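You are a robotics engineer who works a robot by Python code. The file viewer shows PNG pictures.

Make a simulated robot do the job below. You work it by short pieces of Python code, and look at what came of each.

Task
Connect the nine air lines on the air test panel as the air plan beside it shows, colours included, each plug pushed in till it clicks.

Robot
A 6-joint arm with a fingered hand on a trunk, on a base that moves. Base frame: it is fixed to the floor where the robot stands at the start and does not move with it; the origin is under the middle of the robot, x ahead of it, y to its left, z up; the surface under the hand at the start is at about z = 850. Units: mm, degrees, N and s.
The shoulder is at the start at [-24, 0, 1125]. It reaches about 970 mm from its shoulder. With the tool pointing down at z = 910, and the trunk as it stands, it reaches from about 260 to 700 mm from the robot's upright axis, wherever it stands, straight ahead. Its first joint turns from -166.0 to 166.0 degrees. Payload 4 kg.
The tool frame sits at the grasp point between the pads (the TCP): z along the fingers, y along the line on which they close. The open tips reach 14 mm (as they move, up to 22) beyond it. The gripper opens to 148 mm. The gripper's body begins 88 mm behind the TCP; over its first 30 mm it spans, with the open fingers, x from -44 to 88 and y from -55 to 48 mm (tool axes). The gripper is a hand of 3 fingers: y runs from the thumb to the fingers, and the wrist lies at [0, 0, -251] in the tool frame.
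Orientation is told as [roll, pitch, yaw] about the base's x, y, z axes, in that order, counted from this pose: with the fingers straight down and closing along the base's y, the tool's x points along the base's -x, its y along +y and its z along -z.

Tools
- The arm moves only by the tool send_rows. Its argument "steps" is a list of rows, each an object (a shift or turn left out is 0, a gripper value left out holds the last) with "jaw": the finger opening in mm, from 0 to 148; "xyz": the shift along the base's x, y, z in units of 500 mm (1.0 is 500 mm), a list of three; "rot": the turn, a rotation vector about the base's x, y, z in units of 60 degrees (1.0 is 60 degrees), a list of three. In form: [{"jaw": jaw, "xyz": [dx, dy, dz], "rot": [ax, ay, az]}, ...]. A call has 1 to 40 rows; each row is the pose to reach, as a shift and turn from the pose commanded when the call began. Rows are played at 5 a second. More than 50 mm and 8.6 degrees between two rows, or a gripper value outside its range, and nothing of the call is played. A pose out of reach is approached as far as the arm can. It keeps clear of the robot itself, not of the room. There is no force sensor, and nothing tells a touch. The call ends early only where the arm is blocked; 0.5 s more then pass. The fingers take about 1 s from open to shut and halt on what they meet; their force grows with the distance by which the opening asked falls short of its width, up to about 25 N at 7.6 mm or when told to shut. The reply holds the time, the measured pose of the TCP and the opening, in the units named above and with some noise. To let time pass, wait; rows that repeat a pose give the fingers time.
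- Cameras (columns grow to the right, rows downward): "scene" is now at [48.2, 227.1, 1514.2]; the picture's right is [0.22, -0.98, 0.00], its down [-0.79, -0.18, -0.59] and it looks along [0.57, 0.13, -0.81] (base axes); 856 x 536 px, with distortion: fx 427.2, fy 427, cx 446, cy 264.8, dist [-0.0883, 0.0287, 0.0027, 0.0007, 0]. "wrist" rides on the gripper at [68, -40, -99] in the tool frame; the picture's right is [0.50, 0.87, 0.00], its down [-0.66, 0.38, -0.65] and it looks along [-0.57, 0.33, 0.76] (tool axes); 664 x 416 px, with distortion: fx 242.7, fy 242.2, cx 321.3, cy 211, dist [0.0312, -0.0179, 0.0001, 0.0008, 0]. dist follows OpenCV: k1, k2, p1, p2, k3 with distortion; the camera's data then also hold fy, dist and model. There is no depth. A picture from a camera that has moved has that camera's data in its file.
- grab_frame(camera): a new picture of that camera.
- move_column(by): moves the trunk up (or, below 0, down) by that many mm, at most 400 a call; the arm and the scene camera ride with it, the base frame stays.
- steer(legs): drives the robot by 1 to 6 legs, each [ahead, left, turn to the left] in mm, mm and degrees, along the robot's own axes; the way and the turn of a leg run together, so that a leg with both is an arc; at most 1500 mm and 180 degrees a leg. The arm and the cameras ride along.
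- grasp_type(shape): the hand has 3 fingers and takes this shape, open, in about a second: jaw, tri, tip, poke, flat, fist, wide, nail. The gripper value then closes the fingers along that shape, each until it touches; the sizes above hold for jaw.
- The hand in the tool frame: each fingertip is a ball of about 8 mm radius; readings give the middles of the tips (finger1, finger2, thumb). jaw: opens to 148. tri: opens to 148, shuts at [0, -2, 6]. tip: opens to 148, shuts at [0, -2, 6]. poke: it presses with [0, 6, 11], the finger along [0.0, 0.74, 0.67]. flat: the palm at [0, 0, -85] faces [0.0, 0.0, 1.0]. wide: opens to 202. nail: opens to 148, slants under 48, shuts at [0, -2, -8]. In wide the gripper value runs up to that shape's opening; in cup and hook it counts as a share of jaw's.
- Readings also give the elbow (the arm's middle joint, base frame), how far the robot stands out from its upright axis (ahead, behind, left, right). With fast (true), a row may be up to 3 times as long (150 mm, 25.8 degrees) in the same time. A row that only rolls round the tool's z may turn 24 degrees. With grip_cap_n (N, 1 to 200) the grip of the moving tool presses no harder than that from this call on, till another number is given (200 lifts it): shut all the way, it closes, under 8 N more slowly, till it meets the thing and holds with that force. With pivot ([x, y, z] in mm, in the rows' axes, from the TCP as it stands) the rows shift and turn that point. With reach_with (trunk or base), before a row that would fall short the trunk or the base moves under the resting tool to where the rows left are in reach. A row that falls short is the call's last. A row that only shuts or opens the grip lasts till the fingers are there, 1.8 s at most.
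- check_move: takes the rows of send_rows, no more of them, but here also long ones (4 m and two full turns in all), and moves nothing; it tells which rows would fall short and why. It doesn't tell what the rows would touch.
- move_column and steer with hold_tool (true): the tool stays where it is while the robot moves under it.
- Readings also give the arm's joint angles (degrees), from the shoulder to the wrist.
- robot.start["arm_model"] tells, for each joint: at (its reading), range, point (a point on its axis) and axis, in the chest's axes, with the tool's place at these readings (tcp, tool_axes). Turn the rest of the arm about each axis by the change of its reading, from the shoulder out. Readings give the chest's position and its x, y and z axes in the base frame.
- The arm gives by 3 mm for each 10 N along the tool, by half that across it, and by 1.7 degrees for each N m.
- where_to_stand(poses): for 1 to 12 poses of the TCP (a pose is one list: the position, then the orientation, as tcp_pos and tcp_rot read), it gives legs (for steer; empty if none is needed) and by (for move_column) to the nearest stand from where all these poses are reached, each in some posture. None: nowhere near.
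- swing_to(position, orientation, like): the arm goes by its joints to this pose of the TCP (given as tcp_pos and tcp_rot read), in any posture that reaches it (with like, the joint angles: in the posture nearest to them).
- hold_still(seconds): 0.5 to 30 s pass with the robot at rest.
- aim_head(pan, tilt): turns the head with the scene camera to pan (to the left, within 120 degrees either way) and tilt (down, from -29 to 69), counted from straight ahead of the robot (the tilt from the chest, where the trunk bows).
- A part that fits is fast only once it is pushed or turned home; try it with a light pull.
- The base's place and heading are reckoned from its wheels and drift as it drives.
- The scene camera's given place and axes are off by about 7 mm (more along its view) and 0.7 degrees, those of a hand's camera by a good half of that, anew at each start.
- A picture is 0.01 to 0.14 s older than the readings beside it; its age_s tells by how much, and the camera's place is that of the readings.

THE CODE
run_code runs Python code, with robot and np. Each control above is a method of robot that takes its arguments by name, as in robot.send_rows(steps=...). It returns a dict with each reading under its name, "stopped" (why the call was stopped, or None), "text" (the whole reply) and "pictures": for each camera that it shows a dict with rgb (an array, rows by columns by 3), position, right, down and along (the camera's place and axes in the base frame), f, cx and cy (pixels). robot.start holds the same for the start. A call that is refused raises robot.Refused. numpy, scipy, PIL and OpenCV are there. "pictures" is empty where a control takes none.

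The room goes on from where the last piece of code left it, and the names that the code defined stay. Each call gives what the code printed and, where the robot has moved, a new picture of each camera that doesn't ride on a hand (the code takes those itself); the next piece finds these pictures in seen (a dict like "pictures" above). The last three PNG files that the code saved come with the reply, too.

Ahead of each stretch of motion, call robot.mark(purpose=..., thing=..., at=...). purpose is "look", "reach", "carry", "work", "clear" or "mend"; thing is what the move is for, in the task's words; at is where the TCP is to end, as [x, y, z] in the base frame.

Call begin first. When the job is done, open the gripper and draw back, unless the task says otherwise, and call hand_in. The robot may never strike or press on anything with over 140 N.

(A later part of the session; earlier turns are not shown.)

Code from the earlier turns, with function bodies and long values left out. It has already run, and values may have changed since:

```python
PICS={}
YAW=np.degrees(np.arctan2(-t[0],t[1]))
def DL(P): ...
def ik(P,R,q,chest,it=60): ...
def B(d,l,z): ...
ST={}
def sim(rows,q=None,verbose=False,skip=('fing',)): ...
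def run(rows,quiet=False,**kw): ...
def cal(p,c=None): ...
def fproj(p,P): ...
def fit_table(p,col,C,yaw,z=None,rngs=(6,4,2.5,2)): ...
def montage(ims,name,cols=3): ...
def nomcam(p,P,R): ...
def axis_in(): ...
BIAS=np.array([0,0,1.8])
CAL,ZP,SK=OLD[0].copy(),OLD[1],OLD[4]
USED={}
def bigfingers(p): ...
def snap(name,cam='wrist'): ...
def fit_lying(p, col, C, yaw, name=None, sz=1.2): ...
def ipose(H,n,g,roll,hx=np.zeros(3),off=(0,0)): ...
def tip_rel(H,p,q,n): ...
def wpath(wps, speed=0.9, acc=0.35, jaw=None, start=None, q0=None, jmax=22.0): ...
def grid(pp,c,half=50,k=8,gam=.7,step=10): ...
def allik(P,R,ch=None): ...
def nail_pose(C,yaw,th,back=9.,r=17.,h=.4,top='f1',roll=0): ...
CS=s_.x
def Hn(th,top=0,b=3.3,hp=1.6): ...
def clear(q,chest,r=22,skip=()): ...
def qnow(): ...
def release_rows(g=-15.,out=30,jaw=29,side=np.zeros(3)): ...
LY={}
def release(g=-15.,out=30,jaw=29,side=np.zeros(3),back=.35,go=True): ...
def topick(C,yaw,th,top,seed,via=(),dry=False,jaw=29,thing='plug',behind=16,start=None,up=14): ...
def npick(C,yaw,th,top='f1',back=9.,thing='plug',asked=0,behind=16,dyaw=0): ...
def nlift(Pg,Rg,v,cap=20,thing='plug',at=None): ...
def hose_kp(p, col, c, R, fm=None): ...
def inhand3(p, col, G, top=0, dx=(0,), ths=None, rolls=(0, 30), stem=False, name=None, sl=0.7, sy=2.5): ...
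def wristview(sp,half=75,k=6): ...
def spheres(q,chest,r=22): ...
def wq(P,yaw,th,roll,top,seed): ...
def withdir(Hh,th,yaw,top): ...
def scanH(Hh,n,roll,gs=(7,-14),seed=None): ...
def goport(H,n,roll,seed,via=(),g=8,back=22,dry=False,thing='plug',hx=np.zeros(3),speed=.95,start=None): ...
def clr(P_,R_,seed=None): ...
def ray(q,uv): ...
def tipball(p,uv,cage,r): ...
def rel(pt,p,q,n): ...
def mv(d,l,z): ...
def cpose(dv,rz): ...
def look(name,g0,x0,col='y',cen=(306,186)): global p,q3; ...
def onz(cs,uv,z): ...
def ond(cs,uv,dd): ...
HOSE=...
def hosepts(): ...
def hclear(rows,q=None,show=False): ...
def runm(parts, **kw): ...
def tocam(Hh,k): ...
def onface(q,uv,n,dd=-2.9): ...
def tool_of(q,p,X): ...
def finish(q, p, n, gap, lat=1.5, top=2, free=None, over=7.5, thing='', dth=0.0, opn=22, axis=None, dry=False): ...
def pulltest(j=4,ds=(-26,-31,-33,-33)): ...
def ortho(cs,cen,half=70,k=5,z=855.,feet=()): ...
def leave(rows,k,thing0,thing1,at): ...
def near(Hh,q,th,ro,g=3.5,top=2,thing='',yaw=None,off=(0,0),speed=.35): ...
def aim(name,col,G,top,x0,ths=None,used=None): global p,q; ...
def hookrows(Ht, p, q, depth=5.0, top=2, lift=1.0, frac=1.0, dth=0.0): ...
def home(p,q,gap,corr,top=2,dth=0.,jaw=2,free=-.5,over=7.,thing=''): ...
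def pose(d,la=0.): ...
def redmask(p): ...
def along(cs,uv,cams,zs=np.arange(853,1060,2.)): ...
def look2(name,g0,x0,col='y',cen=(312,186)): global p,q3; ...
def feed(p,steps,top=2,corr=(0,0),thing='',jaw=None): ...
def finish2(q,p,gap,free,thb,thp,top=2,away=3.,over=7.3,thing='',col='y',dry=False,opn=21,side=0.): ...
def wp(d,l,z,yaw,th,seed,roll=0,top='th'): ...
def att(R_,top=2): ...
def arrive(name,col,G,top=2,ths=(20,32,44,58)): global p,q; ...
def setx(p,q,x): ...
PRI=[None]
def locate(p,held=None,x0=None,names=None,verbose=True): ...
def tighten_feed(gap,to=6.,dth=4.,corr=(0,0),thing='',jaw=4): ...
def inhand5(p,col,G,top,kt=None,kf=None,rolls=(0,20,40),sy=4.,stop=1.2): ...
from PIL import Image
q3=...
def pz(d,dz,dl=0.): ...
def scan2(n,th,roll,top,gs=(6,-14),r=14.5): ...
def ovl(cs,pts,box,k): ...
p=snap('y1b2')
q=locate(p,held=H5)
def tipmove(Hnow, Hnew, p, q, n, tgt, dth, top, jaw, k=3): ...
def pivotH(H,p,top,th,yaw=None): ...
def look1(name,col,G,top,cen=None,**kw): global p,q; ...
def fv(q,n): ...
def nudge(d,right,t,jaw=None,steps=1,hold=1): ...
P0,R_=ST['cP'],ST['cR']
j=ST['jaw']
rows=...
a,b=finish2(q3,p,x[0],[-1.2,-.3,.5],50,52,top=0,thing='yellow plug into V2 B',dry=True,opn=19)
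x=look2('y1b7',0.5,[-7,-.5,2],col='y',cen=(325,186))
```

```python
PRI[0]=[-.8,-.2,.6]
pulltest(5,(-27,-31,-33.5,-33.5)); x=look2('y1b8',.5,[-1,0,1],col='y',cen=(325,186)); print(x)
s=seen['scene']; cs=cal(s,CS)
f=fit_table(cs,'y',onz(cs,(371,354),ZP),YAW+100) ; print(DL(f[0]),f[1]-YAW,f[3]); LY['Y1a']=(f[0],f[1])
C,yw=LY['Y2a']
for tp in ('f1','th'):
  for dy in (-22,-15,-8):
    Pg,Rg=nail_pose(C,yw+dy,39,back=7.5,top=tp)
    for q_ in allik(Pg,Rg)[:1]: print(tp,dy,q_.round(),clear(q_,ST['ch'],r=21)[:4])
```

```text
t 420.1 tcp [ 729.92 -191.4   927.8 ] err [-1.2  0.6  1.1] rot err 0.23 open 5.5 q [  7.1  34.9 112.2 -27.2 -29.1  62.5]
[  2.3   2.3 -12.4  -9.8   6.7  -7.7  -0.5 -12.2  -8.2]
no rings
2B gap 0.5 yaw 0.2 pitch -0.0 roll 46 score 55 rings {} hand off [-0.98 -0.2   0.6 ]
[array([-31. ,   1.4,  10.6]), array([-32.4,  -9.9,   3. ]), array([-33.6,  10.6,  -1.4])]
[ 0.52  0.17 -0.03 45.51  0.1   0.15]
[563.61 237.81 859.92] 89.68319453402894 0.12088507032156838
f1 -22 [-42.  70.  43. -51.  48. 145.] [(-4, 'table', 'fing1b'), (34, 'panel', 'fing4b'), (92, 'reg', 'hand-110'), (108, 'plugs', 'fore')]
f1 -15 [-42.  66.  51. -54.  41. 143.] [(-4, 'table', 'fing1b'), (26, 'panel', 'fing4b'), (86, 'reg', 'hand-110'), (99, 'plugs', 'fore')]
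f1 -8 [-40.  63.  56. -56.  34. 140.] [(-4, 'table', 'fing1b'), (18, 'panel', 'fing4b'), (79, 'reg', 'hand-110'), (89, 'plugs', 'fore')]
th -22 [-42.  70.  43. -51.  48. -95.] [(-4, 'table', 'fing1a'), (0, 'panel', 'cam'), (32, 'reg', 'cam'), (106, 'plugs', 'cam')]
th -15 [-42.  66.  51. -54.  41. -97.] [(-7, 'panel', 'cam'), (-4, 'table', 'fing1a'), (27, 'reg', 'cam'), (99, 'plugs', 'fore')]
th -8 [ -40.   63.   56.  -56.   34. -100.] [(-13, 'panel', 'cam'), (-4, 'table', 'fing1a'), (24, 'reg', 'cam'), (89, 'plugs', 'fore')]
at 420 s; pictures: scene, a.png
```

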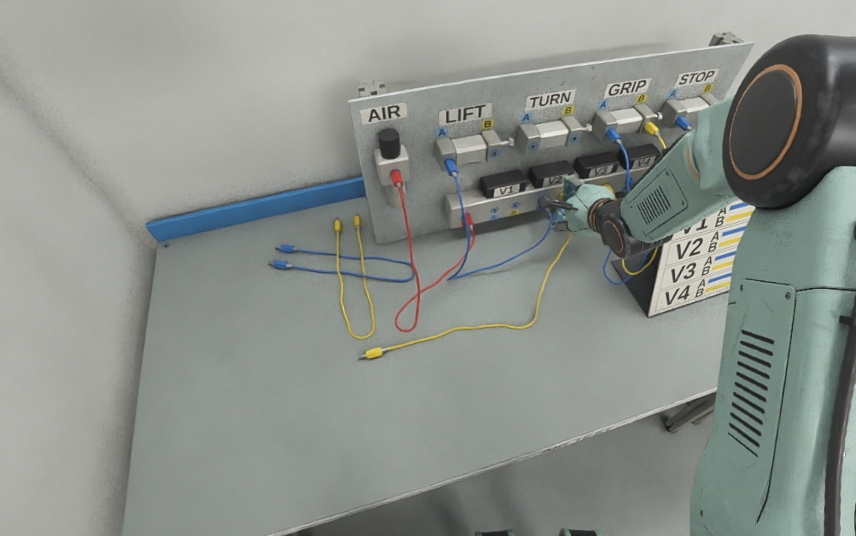

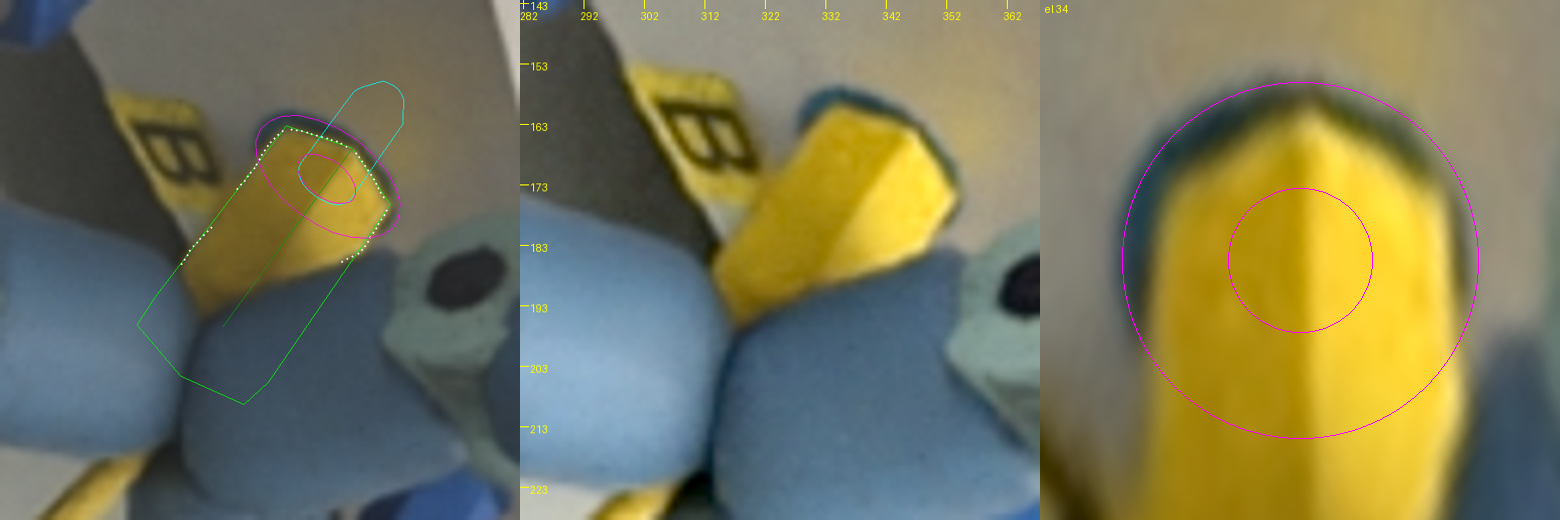

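```python
USED['2B']=1; DY=-15
P0,R_=ST['cP'],ST['cR']; u=ST['u']
rel_rows=[(P0+u*1.5-axis_in()*1,R_,17),(P0+u*14-axis_in()*9,R_,20)]
Pg,Rg=nail_pose(C,yw+DY,39,back=7.5,top='f1'); Pa=Pg+[0,0,17]
qa=ik(Pa,Rg,np.array([-42,66,51,-54,41,143.]),ST['ch'])[0]; print(qa)
via=[(B(690,-178,962),[-28,-20,64]),(B(600,-95,985),[-30,-3,76]),(B(545,60,990),[-35,8,95]),(B(570,220,985),[-42,16,118]),(B(710,290,955),[-50,28,135]),(B(838,268,912),None),(Pa,qa)]
rows=wpath(via,speed=.95,jaw=27,start=rel_rows[-1]); rows[-1]=(Pa,Rg,27)
rows=rel_rows+rows
sim(rows,verbose=True); hclear(rows[2:]); print([att(r_[1],0) for r_ in rows[::3]])
Pb,Rb=nail_pose(LY['Y2b'][0],LY['Y2b'][1]-30,39,back=7.5,top='f1'); print(allik(Pb,Rb),clear(allik(Pb,Rb)[0],ST['ch'],r=20)[:3] if allik(Pb,Rb) else None)
ortho(cs,(830,240),half=100,k=5,feet=[(Pg,Rg,27,(255,0,255)),(Pb,Rb,24,(0,255,255))]).save('a.png')
```

```text
[-41.64  64.42  51.5  -52.83  41.51 141.74]
0 [ 730.12 -191.74  928.18] [  7.07  35.08 111.93 -27.31 -29.14  62.8 ] 0.0 0 (35, 'sign', 'cable')
1 [ 722.14 -189.48  940.49] [  7.24  32.79 113.83 -27.94 -28.84  63.34] 0.0 2 (39, 'sign', 'cable')
2 [ 708.95 -186.18  951.01] [  6.84  29.62 115.66 -27.95 -24.91  63.49] 0.0 4 (48, 'sign', 'cable')
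3 [ 680.81 -173.1   965.52] [  5.58  24.02 119.39 -28.   -17.96  64.41] 0.0 7 (56, 'sign', 'hand-110')
4 [ 644.46 -145.88  976.25] [  3.13  17.93 124.3  -28.56 -10.99  68.29] 0.0 7 (75, 'sign', 'hand-110')
5 [ 612.47 -112.57  983.12] [ -0.26  12.84 128.63 -29.37  -5.32  73.35] 0.0 6 (109, 'sign', 'hand-101')
6 [587.46 -73.3  986.36] [ -4.86   9.03 132.   -28.81  -0.74  77.02] 0.0 5 (137, 'plugs', 'cam')
7 [567.02 -31.32 988.27] [-10.17   6.14 134.77 -31.37   2.54  83.34] 0.0 6 (152, 'plugs', 'cam')
8 [551.72  12.79 989.51] [-16.3    4.3  136.48 -33.1    5.28  88.85] 0.0 6 (171, 'plugs', 'cam')
9 [545.01  58.93 990.  ] [-23.07   4.12 136.32 -34.87   7.94  94.76] 0.0 7 (175, 'plugs', 'cam')
10 [547.19 105.61 989.57] [-29.67   5.66 134.27 -36.57  10.23 100.89] 0.0 7 (177, 'plugs', 'cam')
11 [552.91 151.99 988.43] [-35.73   8.16 131.21 -38.49  12.14 107.29] 0.0 6 (171, 'plugs', 'hand-92')
12 [562.46 197.69 986.52] [-41.23  11.56 126.94 -40.68  14.33 114.14] 0.0 7 (167, 'plugs', 'hand-92')
13 [583.8  238.17 982.29] [-45.6   16.58 120.31 -43.55  17.94 121.7 ] 0.0 8 (161, 'plugs', 'hand-92')
14 [621.76 264.14 974.76] [-47.26  22.73 111.92 -46.17  21.34 127.27] 0.0 8 (148, 'plugs', 'hand-101')
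15 [664.08 281.76 965.86] [-47.75  28.96 103.12 -48.35  24.55 131.61] 0.0 9 (136, 'plugs', 'hand-101')
16 [708.72 289.98 955.33] [-47.35  35.27  93.9  -49.97  27.9  134.93] 0.0 9 (126, 'plugs', 'hand-101')
17 [753.81 286.58 943.62] [-46.04  41.44  84.56 -50.8   31.13 136.87] 0.0 9 (107, 'reg', 'hand-92')
18 [797.92 278.62 930.42] [-44.49  47.84  74.72 -51.36  34.1  138.22] 0.0 10 (83, 'panel', 'hand-92')
19 [839.   267.67 911.31] [-43.02  55.2   63.73 -51.98  37.46 139.72] 0.0 11 (63, 'panel', 'hand-92')
20 [862.12 257.25 888.21] [-42.08  61.34  55.41 -52.55  40.2  141.08] 0.0 8 (54, 'panel', 'hand-101')
21 [870.47 251.25 874.42] [-41.64  64.41  51.51 -52.84  41.51 141.75] 0.0 4 (50, 'panel', 'hand-101')
rows 22 end q [-41.64  64.41  51.51 -52.84  41.51 141.75] max dq 11 max err 0.0 clear (35, 'sign', 'cable', 0)
hoses {'LA': (94, 'fing2a', 6), 'AIR': (72, 'fing0b', 10), '2A': (20, 'fing2t', 0), 'GA': (-9, 'fing4b', 0)}
['lean 53 head -1 roll -10', 'lean 45 head -1 roll -11', 'lean 32 head -2 roll -5', 'lean 26 head 4 roll -1', 'lean 25 head 7 roll 3', 'lean 28 head -0 roll 1', 'lean 35 head -13 roll 0', 'lean 39 head -23 roll 0']
[array([-40.04,  68.15,  46.21, -52.3 ,  49.07, 149.03]), array([-40.03,  68.17,  46.16, 127.74, -49.08, -31.02])] [(-3, 'table', 'fing1b'), (0, 'panel', 'fing4b'), (59, 'reg', 'hand-110')]
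at 420 s; pictures: a.png
```

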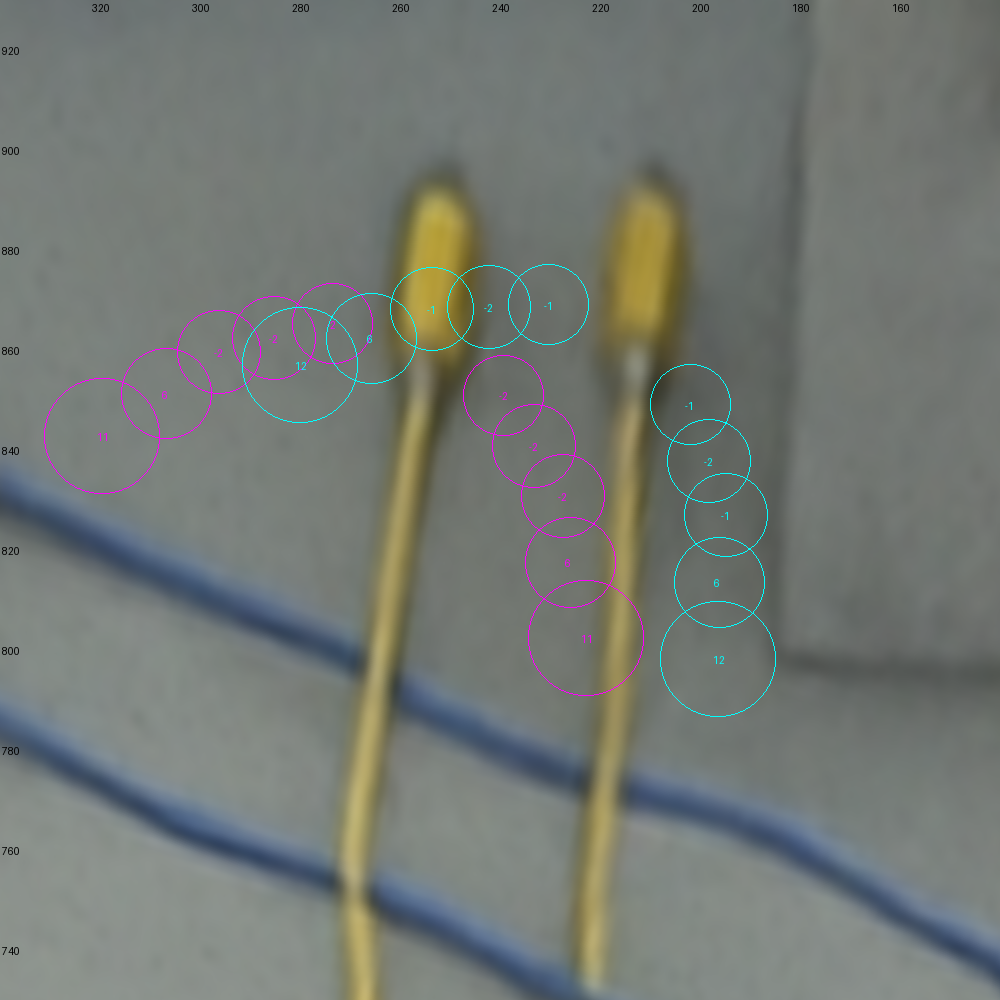

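```python
leave(rows,3,'yellow plug in V2 B','yellow plug for V1 B',Pg)
p=snap('y2a0'); r_=fit_lying(p,'y',C,yw)
Image.fromarray(p['rgb']).resize((1328,832),Image.BICUBIC).save('w.png')
if r_: C,yw,im=r_; im.save('a.png')
```

```text
t 425.6 tcp [869.72 252.85 876.9 ] err [-0.75  1.6   2.48] rot err 0.26 open 26.2 q [-41.8  63.5  53.  -53.2  41.  142.5]
plug [864.68 253.39 861.59] yaw -9.8 edges 78 28 True rms 0.39
at 426 s; pictures: scene, w.png, a.png
```

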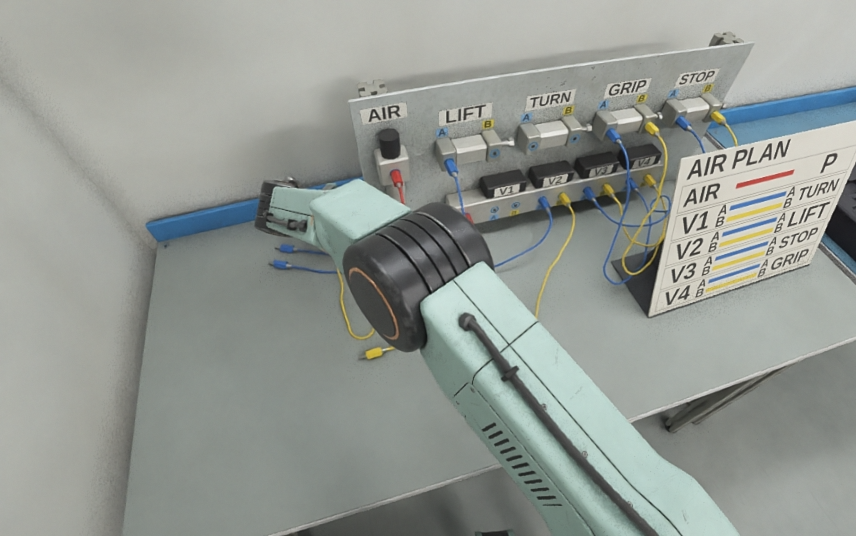

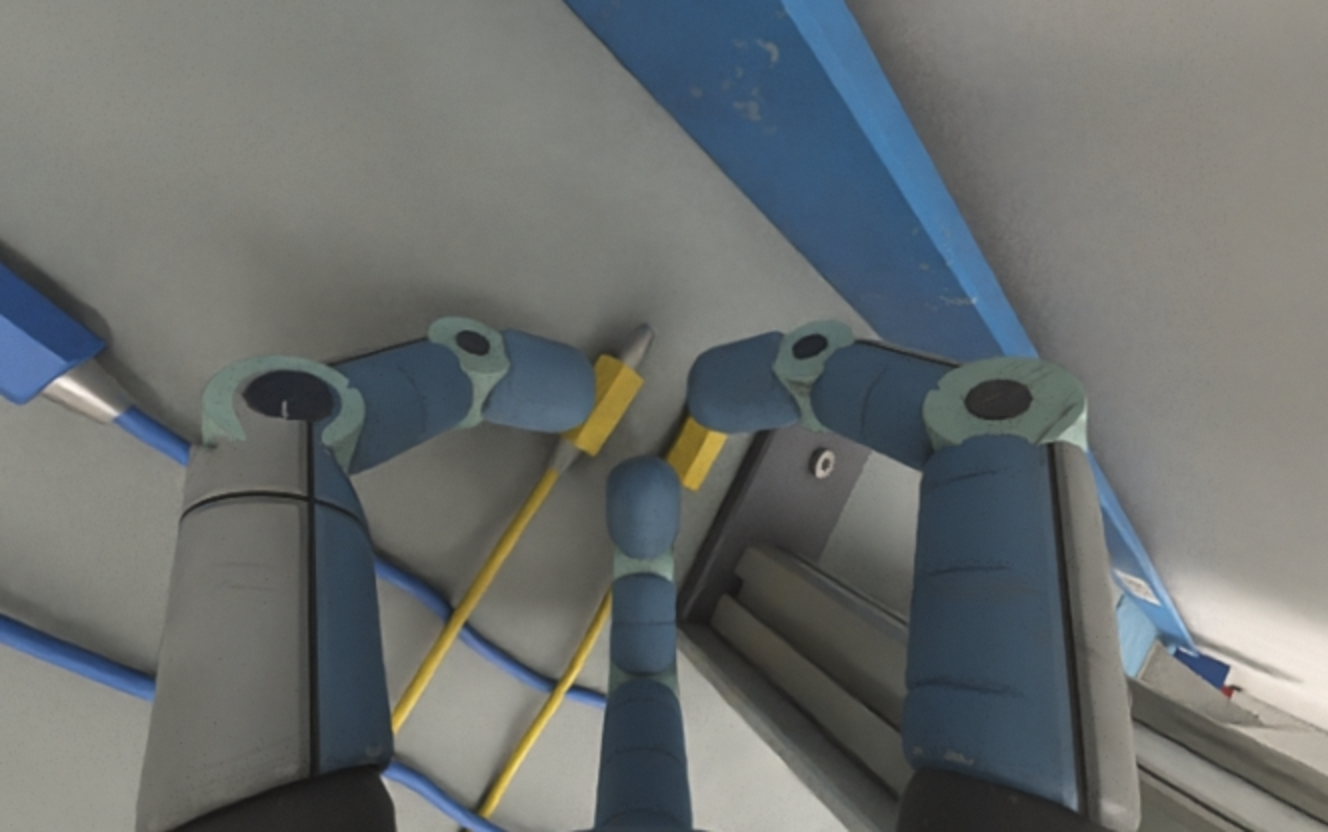

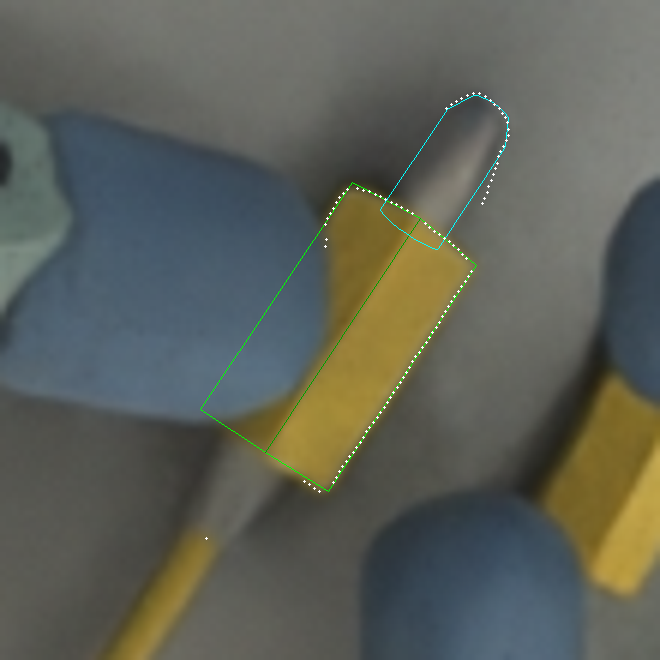

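```python
qq=nomcam(p,p['cP']+BIAS-[0,0,1.5],p['cR'])
for nm_,uv in [('rail',(285,0)),('rail',(439,167)),('foot',(378,217)),('foot',(340,300)),('panel corner',(338,312)),('post',(358,302))]: print(nm_,DL(onz(qq,uv,852.5)))
f=fit_table(qq,'y',LY['Y2b'][0],LY['Y2b'][1]); print(DL(f[0]),f[1]-YAW)
Image.fromarray(p['rgb'][270:416,160:330]).resize((1190,1022),Image.BICUBIC).save('a.png')
Pg,Rg=nail_pose(C,yw-12,39,back=7.5,top='f1'); S_,nm_=spheres(ik(Pg,Rg,ST['q'],ST['ch'])[0],ST['ch'],21.5)
for a_,b_ in zip(S_,nm_):
    if b_.startswith('fing') and b_.endswith('a') or b_.startswith('cam'): print(b_,DL(a_[:3]),a_[3])
```

```text
rail [946.55 301.65 852.5 ]
rail [944.39 132.22 852.5 ]
foot [879.55 177.21 852.5 ]
foot [807.93 175.94 852.5 ]
panel corner [797.9  171.97 852.5 ]
post [808.77 154.05 852.5 ]
[864.99 211.54 859.92] -6.892542071172386
cam [864.24 332.03 968.03] 18.0
cam2 [834.84 321.28 977.46] 12.0
fing0a [879.54 247.46 878.84] 8.0
fing1a [884.85 245.34 889.25] 8.3
fing2a [889.8  243.36 899.36] 8.3
fing3a [887.03 244.47 914.96] 9.0
fing4a [886.06 244.85 932.13] 11.5
fing5a [867.65 252.2  943.1 ] 11.0
fing6a [847.3  260.33 951.09] 12.0
at 426 s; pictures: a.png
```

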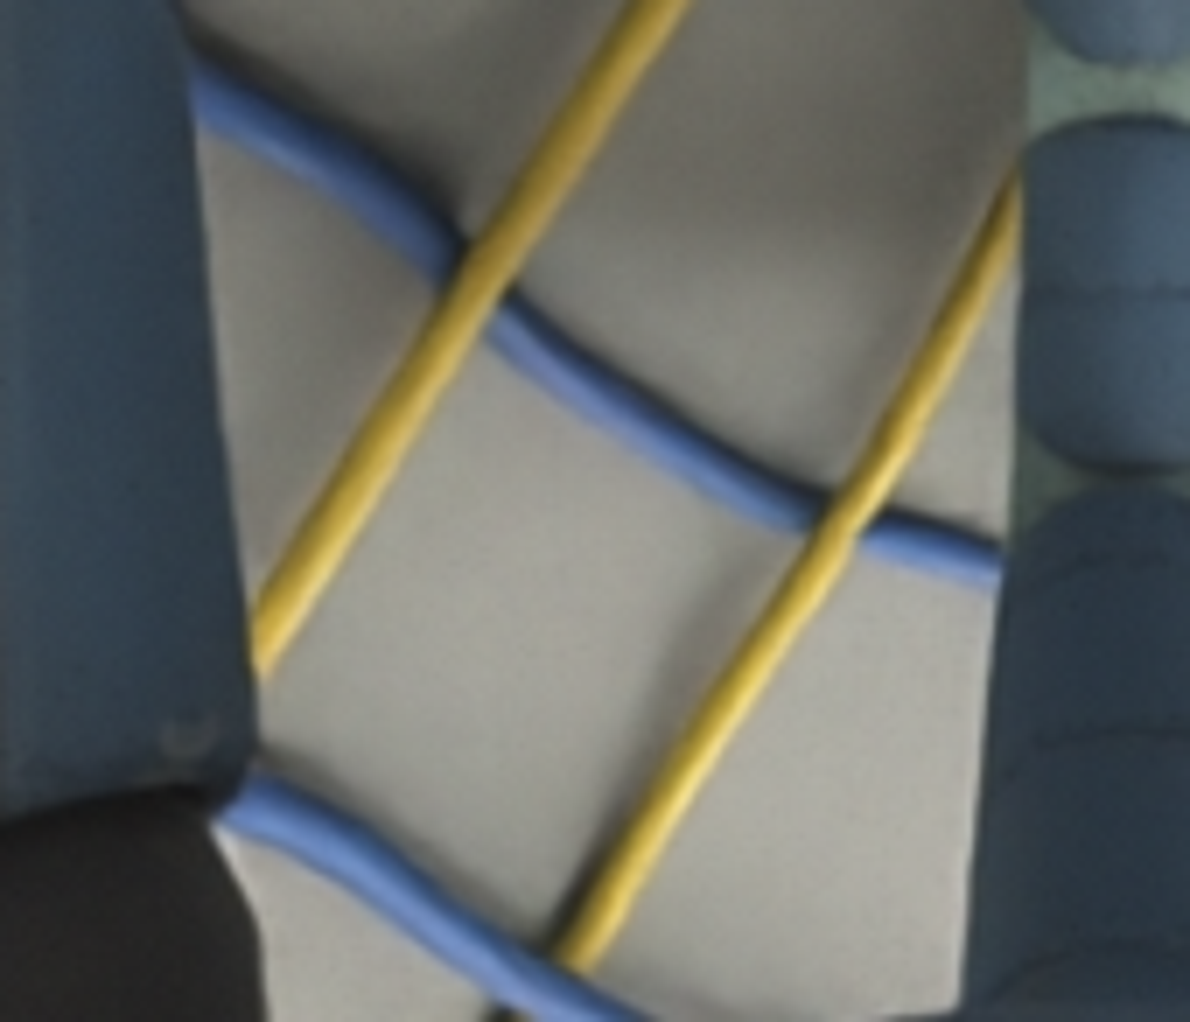

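```python
ims=[]
for k_,pp in PICS.items():
    qq=nomcam(pp,pp['cP']+BIAS,pp['cR']) if 'cP' in pp else None
    if qq is None: continue
    X=B(752,269,856); v=X-qq['position']
    if v@qq['along']<=20: continue
    uv=fproj(qq,X)[0]
    if 8<uv[0]<656 and 8<uv[1]<408 and np.linalg.norm(v)<480:
        fm=bigfingers(pp)
        if fm[int(uv[1]),int(uv[0])]<.5: ims.append((np.linalg.norm(v),k_,uv))
print([(round(a),b) for a,b,c in sorted(ims,key=lambda t:t[0])])
out=[ortho(cs,(755,245),half=50,k=5)]
for a_,k_,uv in sorted(ims,key=lambda t:t[0])[:5]: out.append(ortho(nomcam(PICS[k_],PICS[k_]['cP']+BIAS,PICS[k_]['cR']),(755,245),half=50,k=5))
montage(out,'a.png',3)
```

```text
[(229, 'b2b4'), (231, 'b2b3'), (235, 'b2b2'), (255, 'b2b1'), (255, 's215'), (278, 'b3b1'), (285, 'j2'), (310, 'b3a1'), (327, 'p0'), (332, 'm-7'), (333, 'm-4.5'), (333, 'm-2'), (334, 'm0.5'), (335, 'm3'), (335, 'm_pull'), (335, 'm0'), (340, 'm_free'), (350, 'p2'), (361, 'r-6.5'), (362, 'r-4.5'), (362, 's0'), (362, 'u-6.5'), (362, 'a0'), (362, 'u-4.5'), (362, 'r-1'), (363, 'u-1'), (363, 'r_ease'), (363, 'a3'), (363, 'r5'), (364, 'u0'), (364, 'u1'), (365, 'a4'), (366, 'q_re'), (367, 'a2'), (370, 'a1'), (372, 'b4d'), (377, 'q-13'), (377, 'q-10'), (378, 'q-6'), (379, 'q1.5'), (379, 'p3'), (379, 'p4'), (385, 'b4e'), (386, 'h7'), (409, 'h1'), (410, 'b4i'), (410, 'b4j'), (410, 's10'), (413, 'b4g'), (413, 'tmp'), (414, 'b4f'), (415, 'b4h')]
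at 426 s; pictures: a.png
```

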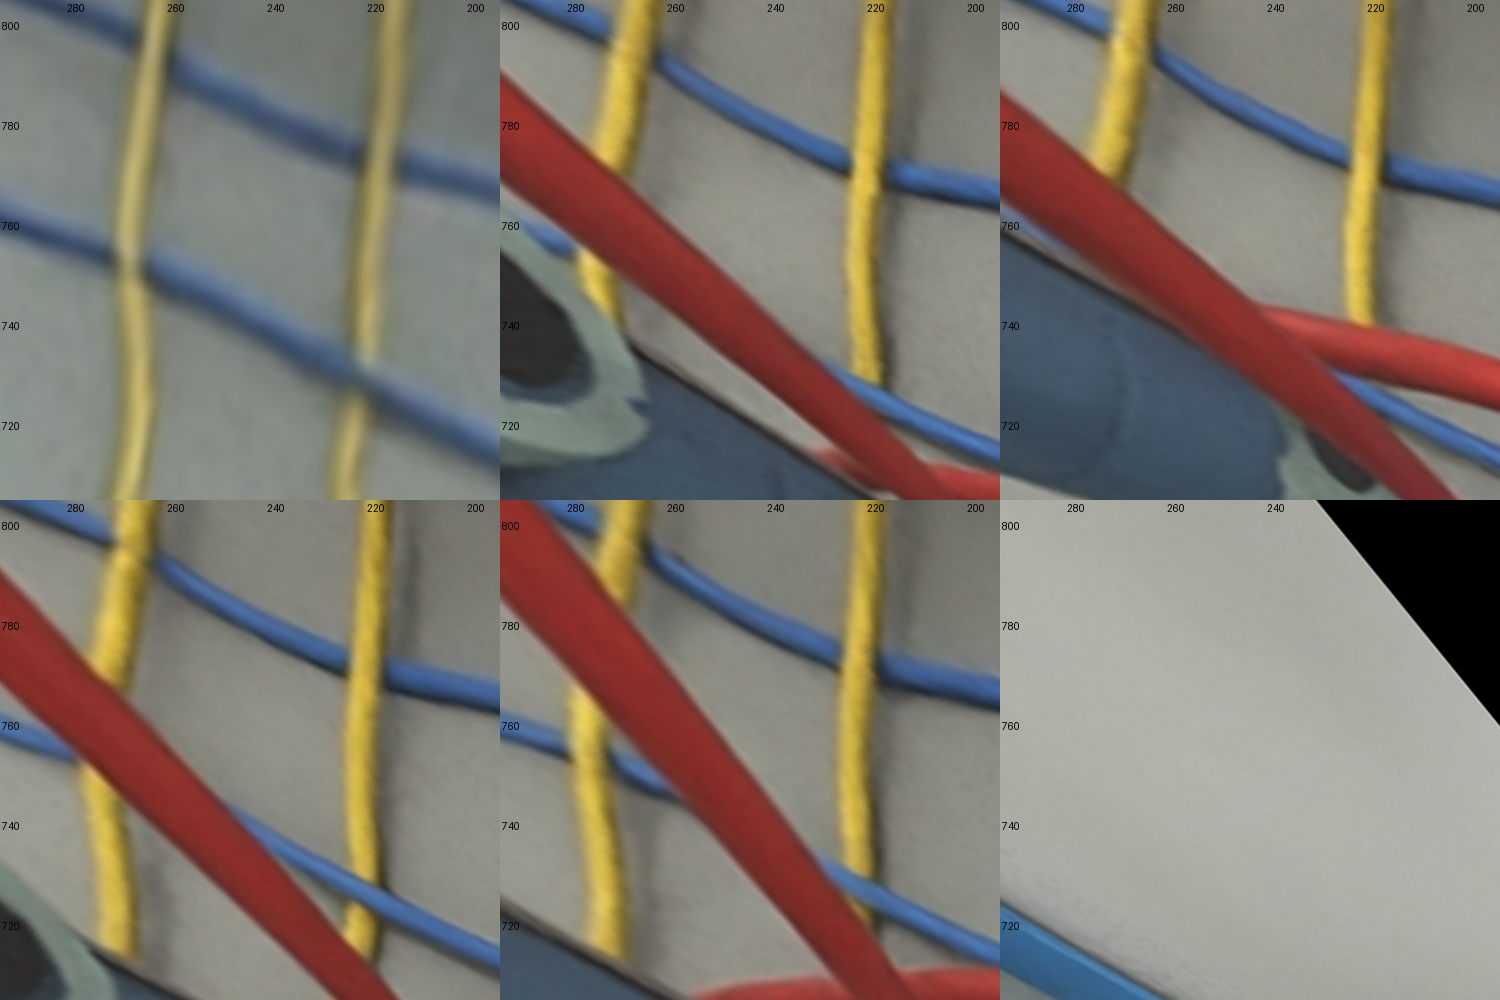

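```python
Pg,Rg,G=npick(C,yw,39,'f1',back=7.5,thing='yellow plug for V1 B',asked=11.3,behind=2,dyaw=-11)
p=snap('y2a1'); Hh,im=inhand5(p,'y',G,0,sy=8)
montage([im,grid(p,(330,186),half=50,k=7)],'a.png',2)
for th_ in (40,47,54):
    for r in (0,10): print(th_,r,scan2('1B',th_,r,0))
```

```text
t 427.3 tcp [869.1  252.52 860.3 ] err [0.37 0.66 2.81] rot err 0.31 open 16.4 q [-41.4  64.2  54.5 -55.4  38.2 143.5]
closed [ 12.1   6.8 -11.1 -12.9   8.   -9.4  -0.1 -15.5  -9.2]
fit c [-2.3  1.  -4.3] yaw 6.5 th 42.2 tip [17.3  4.1 13.5] tips [  7.3  -3.3  15.6  -8.6 -13.5  -0.9  -5.9  13.    1.2] score [57, 57, 57]
40 0 [([-2, 30, 112, -45, -12, 93], {'manif': (-9, 'fing1a'), 'plugs': (9, 'fing3b')}), ([-2, 30, 112, 135, 12, -87], {'manif': (-9, 'fing1a'), 'plugs': (9, 'fing3b')})]
40 10 [([-7, 30, 113, 9, -12, 37], {'manif': (-9, 'fing1a'), 'plugs': (11, 'fing2b')})]
47 0 [([-2, 31, 116, -28, -23, 75], {'manif': (-6, 'fing1a'), 'plugs': (9, 'fing3b')}), ([-2, 31, 116, 152, 23, -104], {'manif': (-6, 'fing1a'), 'plugs': (9, 'fing3b')})]
47 10 [([-6, 31, 117, -2, -23, 46], {'manif': (-6, 'fing1a'), 'plugs': (10, 'fing2b')})]
54 0 [([-1, 33, 119, -22, -34, 69], {'manif': (-2, 'fing1a'), 'plugs': (10, 'fing3b')}), ([-1, 33, 119, 158, 34, -111], {'manif': (-2, 'fing1a'), 'plugs': (10, 'fing3b')})]
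54 10 [([-5, 33, 120, -6, -35, 49], {'manif': (-2, 'fing1a'), 'plugs': (10, 'fing2b')})]
at 427 s; pictures: scene, a.png
```

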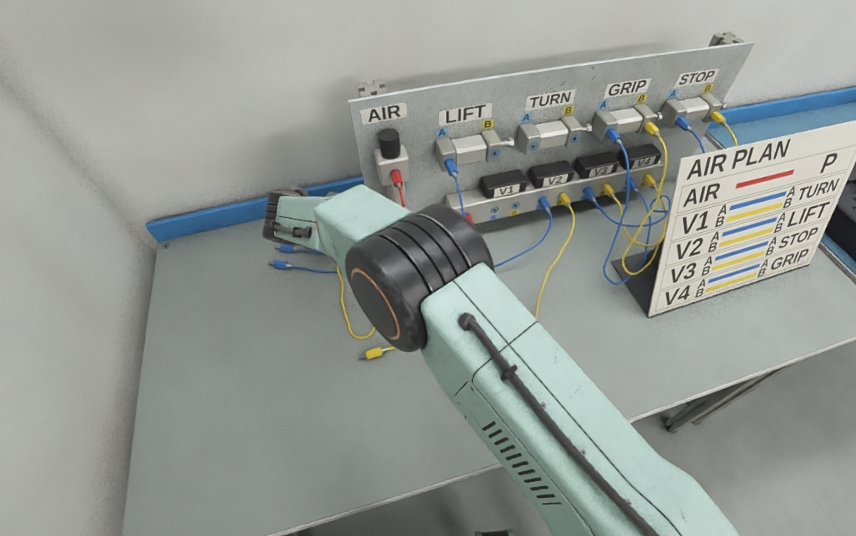

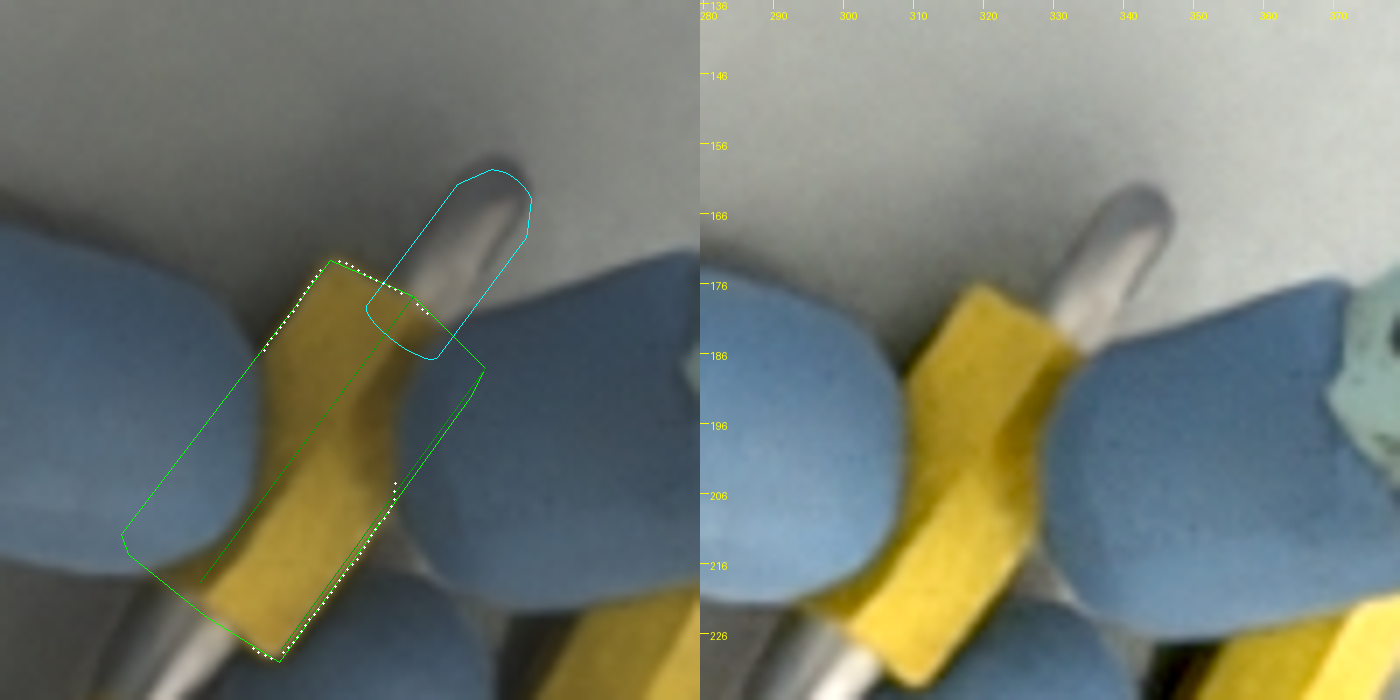

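```python
n='1B'; ro=3; PRI[0]=[-.9,-.2,.7]
HOSE['2B']=[(722,-192,928),(700,-190,915),(660,-175,880),(610,-130,857)]
Hd=withdir(Hn(39,0,b=5),46,0,0); P1,R1=ipose(Hd,n,8,ro); print(allik(P1,R1))
lift=[(ST['cP']+[0,0,5],ST['cR'],11.3),(ST['cP']+[0,0,16],ST['cR'],11.3)]
via=[(B(835,268,912),[-53,35,140]),(B(690,290,985),[-48,24,128]),(B(560,235,990),[-40,12,112]),(B(505,100,950),[-34,2,95]),(B(520,-30,935),[-28,-5,80]),(B(620,-85,928),[-22,-15,68])]
rows=goport(Hd,n,ro,np.array([-3,31,116,-20,-22,66.]),via=via,back=25,g=8,dry=2,start=lift[-1]); hclear(rows); print(DL(P1)); print([att(r_[1],0) for r_ in rows[::3]])
```

```text
[array([ -3.  ,  31.34, 115.68, -20.18, -21.37,  67.15]), array([  -2.99,   31.33,  115.68,  159.77,   21.37, -112.82])]
0 [859.91 257.65 886.45] [-41.85  60.39  57.75 -53.61  37.99 141.25] 0.0 4 (27, 'table', 'fing1b')
1 [837.8  267.13 909.6 ] [-42.69  54.46  65.64 -53.1   35.29 140.17] 0.0 8 (44, 'panel', 'fing4b')
2 [802.36 276.14 936.45] [-43.85  46.96  75.64 -52.09  32.15 137.87] 0.0 10 (63, 'panel', 'fing2b')
3 [764.05 283.26 959.69] [-45.13  40.08  84.65 -50.85  29.41 134.8 ] 0.0 9 (84, 'panel', 'fing4a')
4 [722.84 288.41 977.88] [-46.4   33.65  93.23 -49.36  26.53 131.14] 0.0 9 (105, 'panel', 'fing4a')
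5 [678.39 289.36 985.76] [-47.34  27.95 101.78 -47.46  23.04 126.84] 0.0 9 (129, 'reg', 'fing4a')
6 [634.45 278.66 988.  ] [-47.31  22.53 110.36 -45.1   19.38 122.25] 0.0 9 (131, 'table', 'fing1b')
7 [593.34 259.6  989.43] [-46.39  17.15 118.73 -42.53  15.71 117.36] 0.0 8 (133, 'table', 'fing1b')
8 [557.38 232.2  989.89] [-44.13  11.88 126.83 -39.79  11.63 111.46] 0.0 8 (133, 'table', 'fing1b')
9 [532.61 195.62 980.4 ] [-40.14   8.81 133.14 -37.87   8.18 106.11] 0.0 6 (124, 'table', 'fing1b')
10 [515.54 156.12 966.1 ] [-35.13   7.58 137.68 -36.44   5.46 101.6 ] 0.0 5 (110, 'table', 'fing1b')
11 [505.79 113.9  952.9 ] [-29.02   7.32 140.79 -35.     2.85  97.04] 0.0 6 (98, 'table', 'fing1b')
12 [505.9   69.17 945.58] [-22.1    7.48 142.28 -36.41   0.35  95.27] 0.0 7 (90, 'table', 'fing1b')
13 [509.77  24.22 940.59] [-15.29   8.18 142.51 -31.6   -1.64  87.53] 0.0 8 (86, 'table', 'fing1b')
14 [517.29 -20.29 936.11] [ -8.74   9.68 141.79 -28.88  -4.13  81.71] 0.0 7 (81, 'table', 'fing1t')
15 [543.63 -55.21 932.17] [ -4.11  13.05 138.73 -25.91  -8.08  75.23] 0.0 6 (76, 'table', 'fing1t')
16 [584.2  -75.21 929.89] [ -2.38  17.3  133.79 -23.62 -11.64  70.59] 0.0 5 (72, 'table', 'fing1t')
17 [628.07 -86.18 927.48] [ -1.89  21.83 128.67 -21.6  -15.97  67.57] 0.0 5 (68, 'table', 'fing2t')
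18 [673.11 -90.97 924.53] [ -1.9   26.82 123.84 -19.86 -22.31  65.96] 0.0 6 (57, 'plugs', 'fing1a')
19 [706.51 -92.3  923.71] [ -2.42  30.1  119.11 -19.52 -23.9   65.8 ] 0.0 5 (27, 'manif', 'fing2a')
20 [723.23 -92.44 923.71] [ -3.    31.34 115.68 -20.18 -21.37  67.14] 0.0 3 (10, 'manif', 'fing2a')
rows 21 end q [ -3.    31.34 115.68 -20.18 -21.37  67.14] max dq 10 max err 0.0 clear (10, 'manif', 'fing2a', 20)
hoses {'LA': (37, 'cam', 20), 'AIR': (49, 'fing4t', 20), '2A': (13, 'fing2b', 20), 'GA': (75, 'fing4b', 18), '2B': (48, 'fing4b', 20)}
[723.23 -92.44 923.71]
['lean 38 head -19 roll 0', 'lean 34 head -7 roll 1', 'lean 29 head 7 roll 3', 'lean 26 head 13 roll 4', 'lean 23 head 6 roll 2', 'lean 28 head -2 roll -1', 'lean 43 head -1 roll -3']
at 427 s; pictures: none, as the robot has not moved
```

```python
robot.mark(purpose='carry',thing='yellow plug to V1 B',at=[float(v) for v in P1])
rows=[(a_,b_,11.3 if i<len(rows)-2 else 8.2) for i,(a_,b_,_) in enumerate(rows)]
run(lift+rows+[rows[-1]],grip_cap_n=15); print(ST['tips'].ravel())
H6=look1('y2a2','y',Hh,0,sy=8); Image.fromarray(p['rgb']).resize((1328,832),Image.BICUBIC).save('w.png')
```

```text
t 432.6 tcp [721.41 -91.71 926.  ] err [-1.82  0.72  2.29] rot err 0.39 open 9.5 q [ -2.8  30.8 116.3 -21.2 -21.8  67.8]
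[  2.5   1.6 -14.9 -10.4   9.3  -6.9  -0.1 -13.1  -8. ]
fit c [-1.  -0.6 -1.8] yaw 3.5 th 39.3 tip [19.7  1.  15. ] tips [ -5.2   0.2  12.6  -6.6 -12.4   1.1  -7.6  12.3   1.8] score [25, 25, 25]
hand off [-0.58  0.08  0.26 -0.03 -0.16  0.05] sd [0.19 0.11 0.26] {'1A': 48, '1B': 42} score 87
tip (array([-7.22,  1.21,  0.87]), array([ 3.27,  6.62, -3.03])) off [-0.58  0.08  0.26] [array([-40.4,   0.9,   9.6]), array([-39.7, -12.8,  -0.5]), array([-42.1,  11.7,  -2.7])]
at 433 s; pictures: scene, a.png, w.png
```

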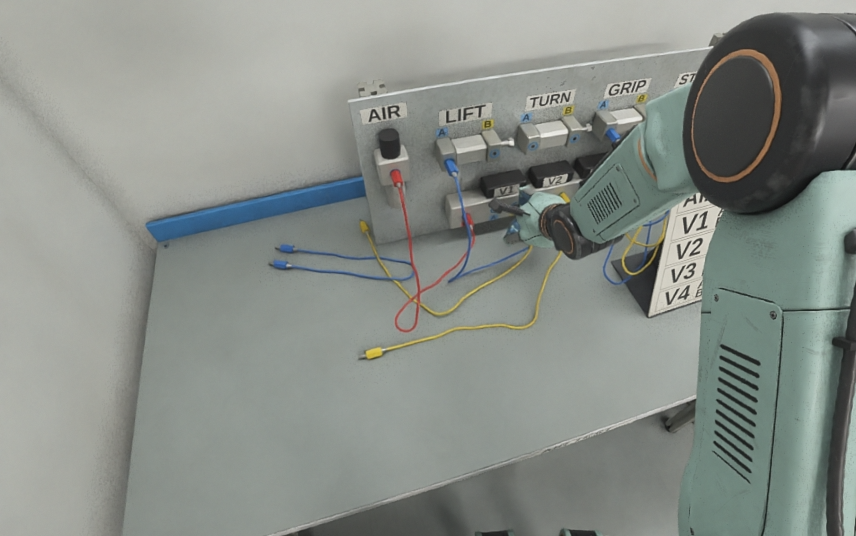

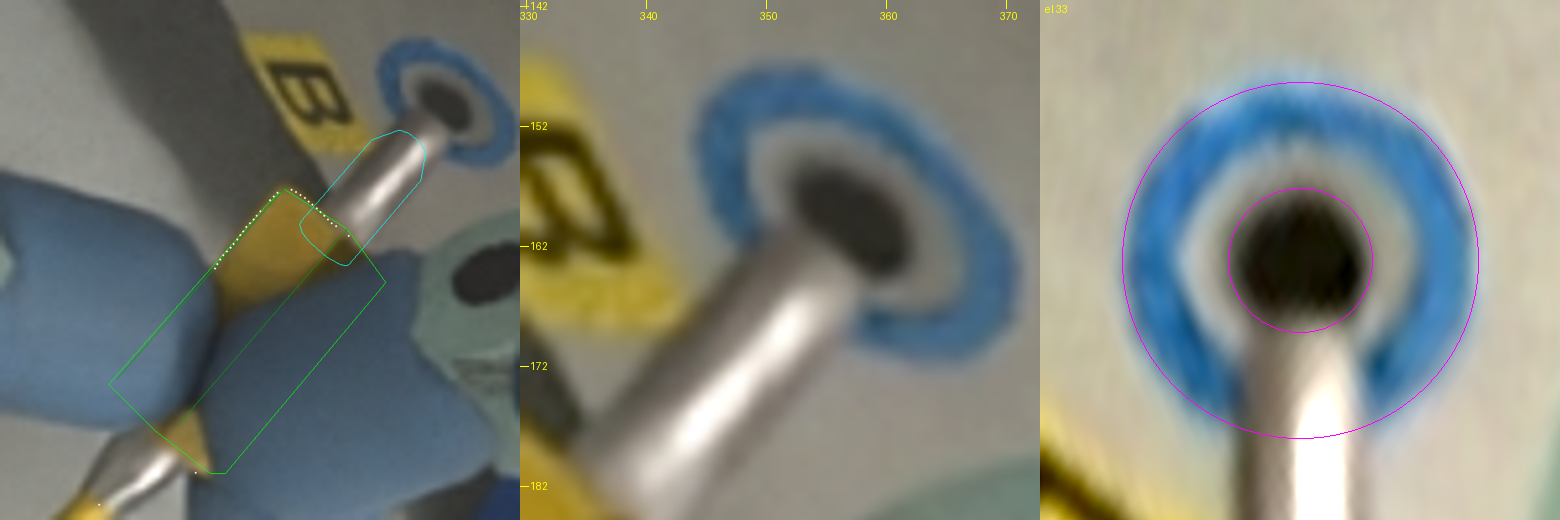

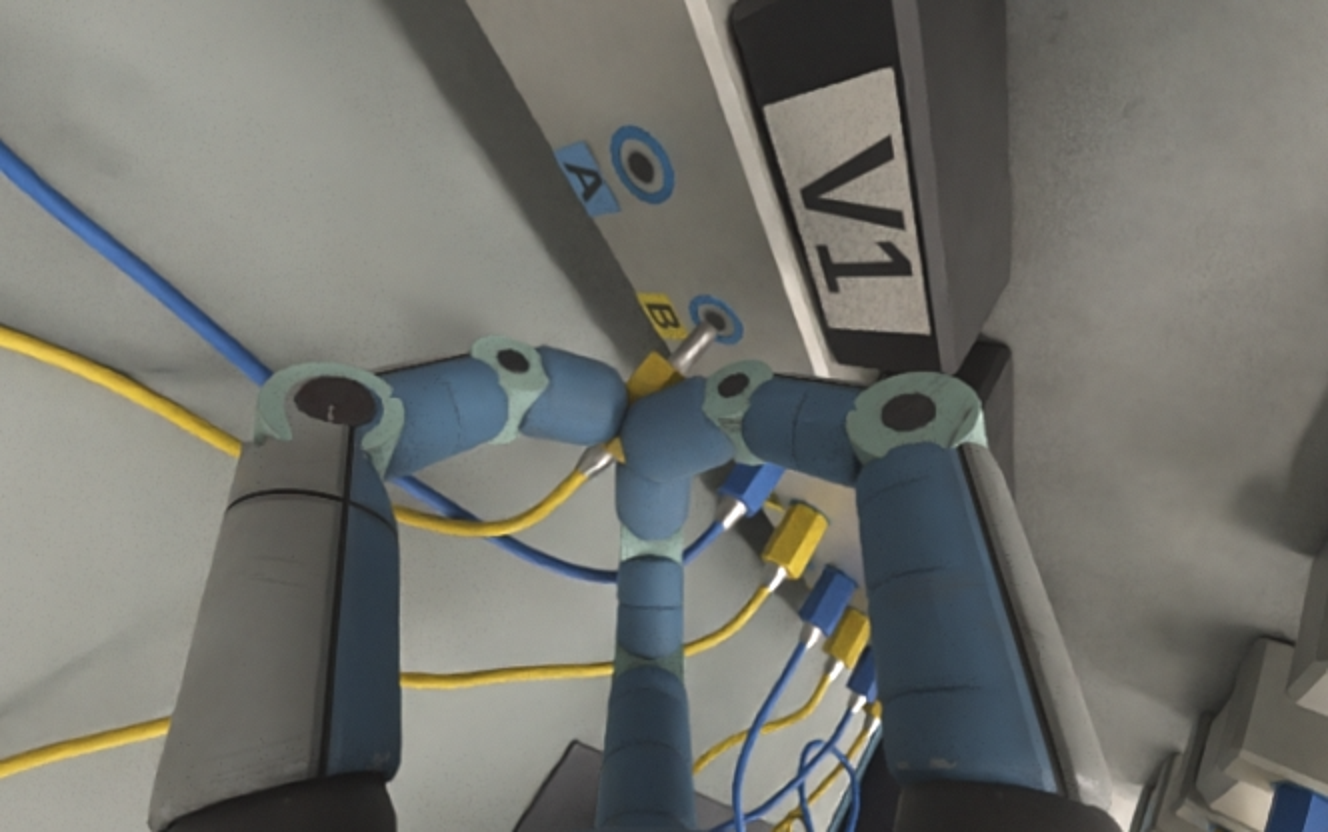

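```python
for kt in [(354.8,162.9)]:
    for stop in (1.2,):
        H7,im=inhand5(p,'y',H6,0,kt=np.array(kt),sy=8,stop=stop); print(tip_rel(H7,p,q,n),fv(q,n))
montage([im,grid(p,(325,190),half=50,k=7)],'a.png',2)
```

```text
fit c [ 0.7  1.7 -5.1] yaw 11.0 th 27.2 tip [24.   6.8  6.9] tips [ -2.8  -2.2   9.5  -8.1 -13.5  -2.1  -5.9  11.    0.2] score [33, 33, 33]
(array([-10.08,   7.47,   9.37]), array([12.07, 17.89, -6.68])) (array([-0.01, -0.78,  0.62]), array([0.01, 0.62, 0.78]))
at 433 s; pictures: a.png
```

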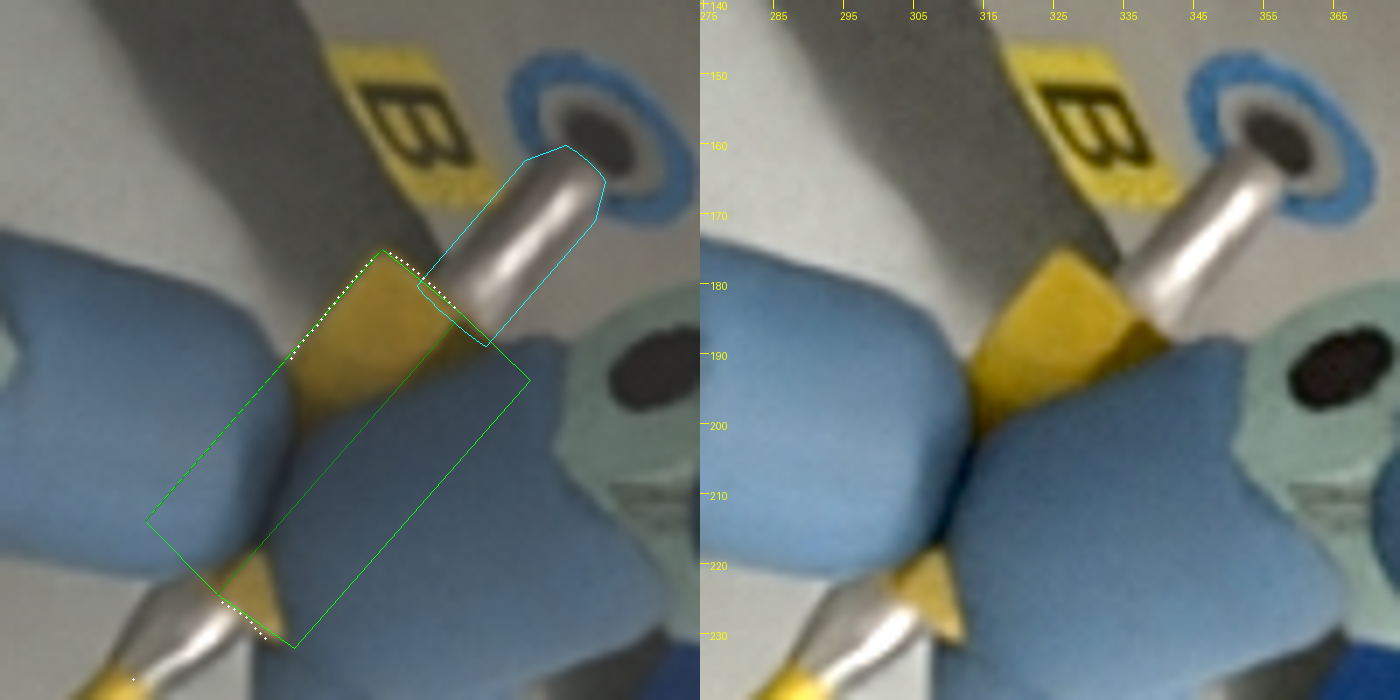

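```python
robot.mark(purpose='mend',thing='yellow plug for V1 B',at=[float(v) for v in ST['cP']])
run([(ST['cP'],ST['cR'],11.5)]*2,grip_cap_n=15); print(ST['tips'].ravel())
H8=look1('y2a3','y',pivotH(H7,p,0,33,5),0,sy=8)
```

```text
t 433.2 tcp [721.47 -91.52 926.  ] err [-1.76  0.92  2.29] rot err 0.36 open 11.2 q [ -2.8  30.8 116.3 -21.2 -21.8  67.8]
[  3.7   2.5 -14.6 -11.9  10.5  -6.5  -0.5 -14.3  -7.6]
fit c [-24.4  83.  -17.8] yaw -75.2 th 32.1 tip [-18.7  57.2 -14.1] tips [ 87.2  10.    8.8 100.5  -2.5   2.4  73.5   1.   -0.2] score [0, 0, 0]
hand off [-0.42  0.21  0.29 -0.03 -0.22  0.08] sd [0.18 0.11 0.26] {'1A': 48, '1B': 48} score 94
tip (array([-54.69,  57.46,  -9.57]), array([-76.08,   6.56,   8.96])) off [-0.42  0.21  0.29] [array([-39. ,   0.8,  10.5]), array([-39.7, -14.5,  -1.1]), array([-42.3,  12.6,  -3.7])]
at 433 s; pictures: scene, a.png
```

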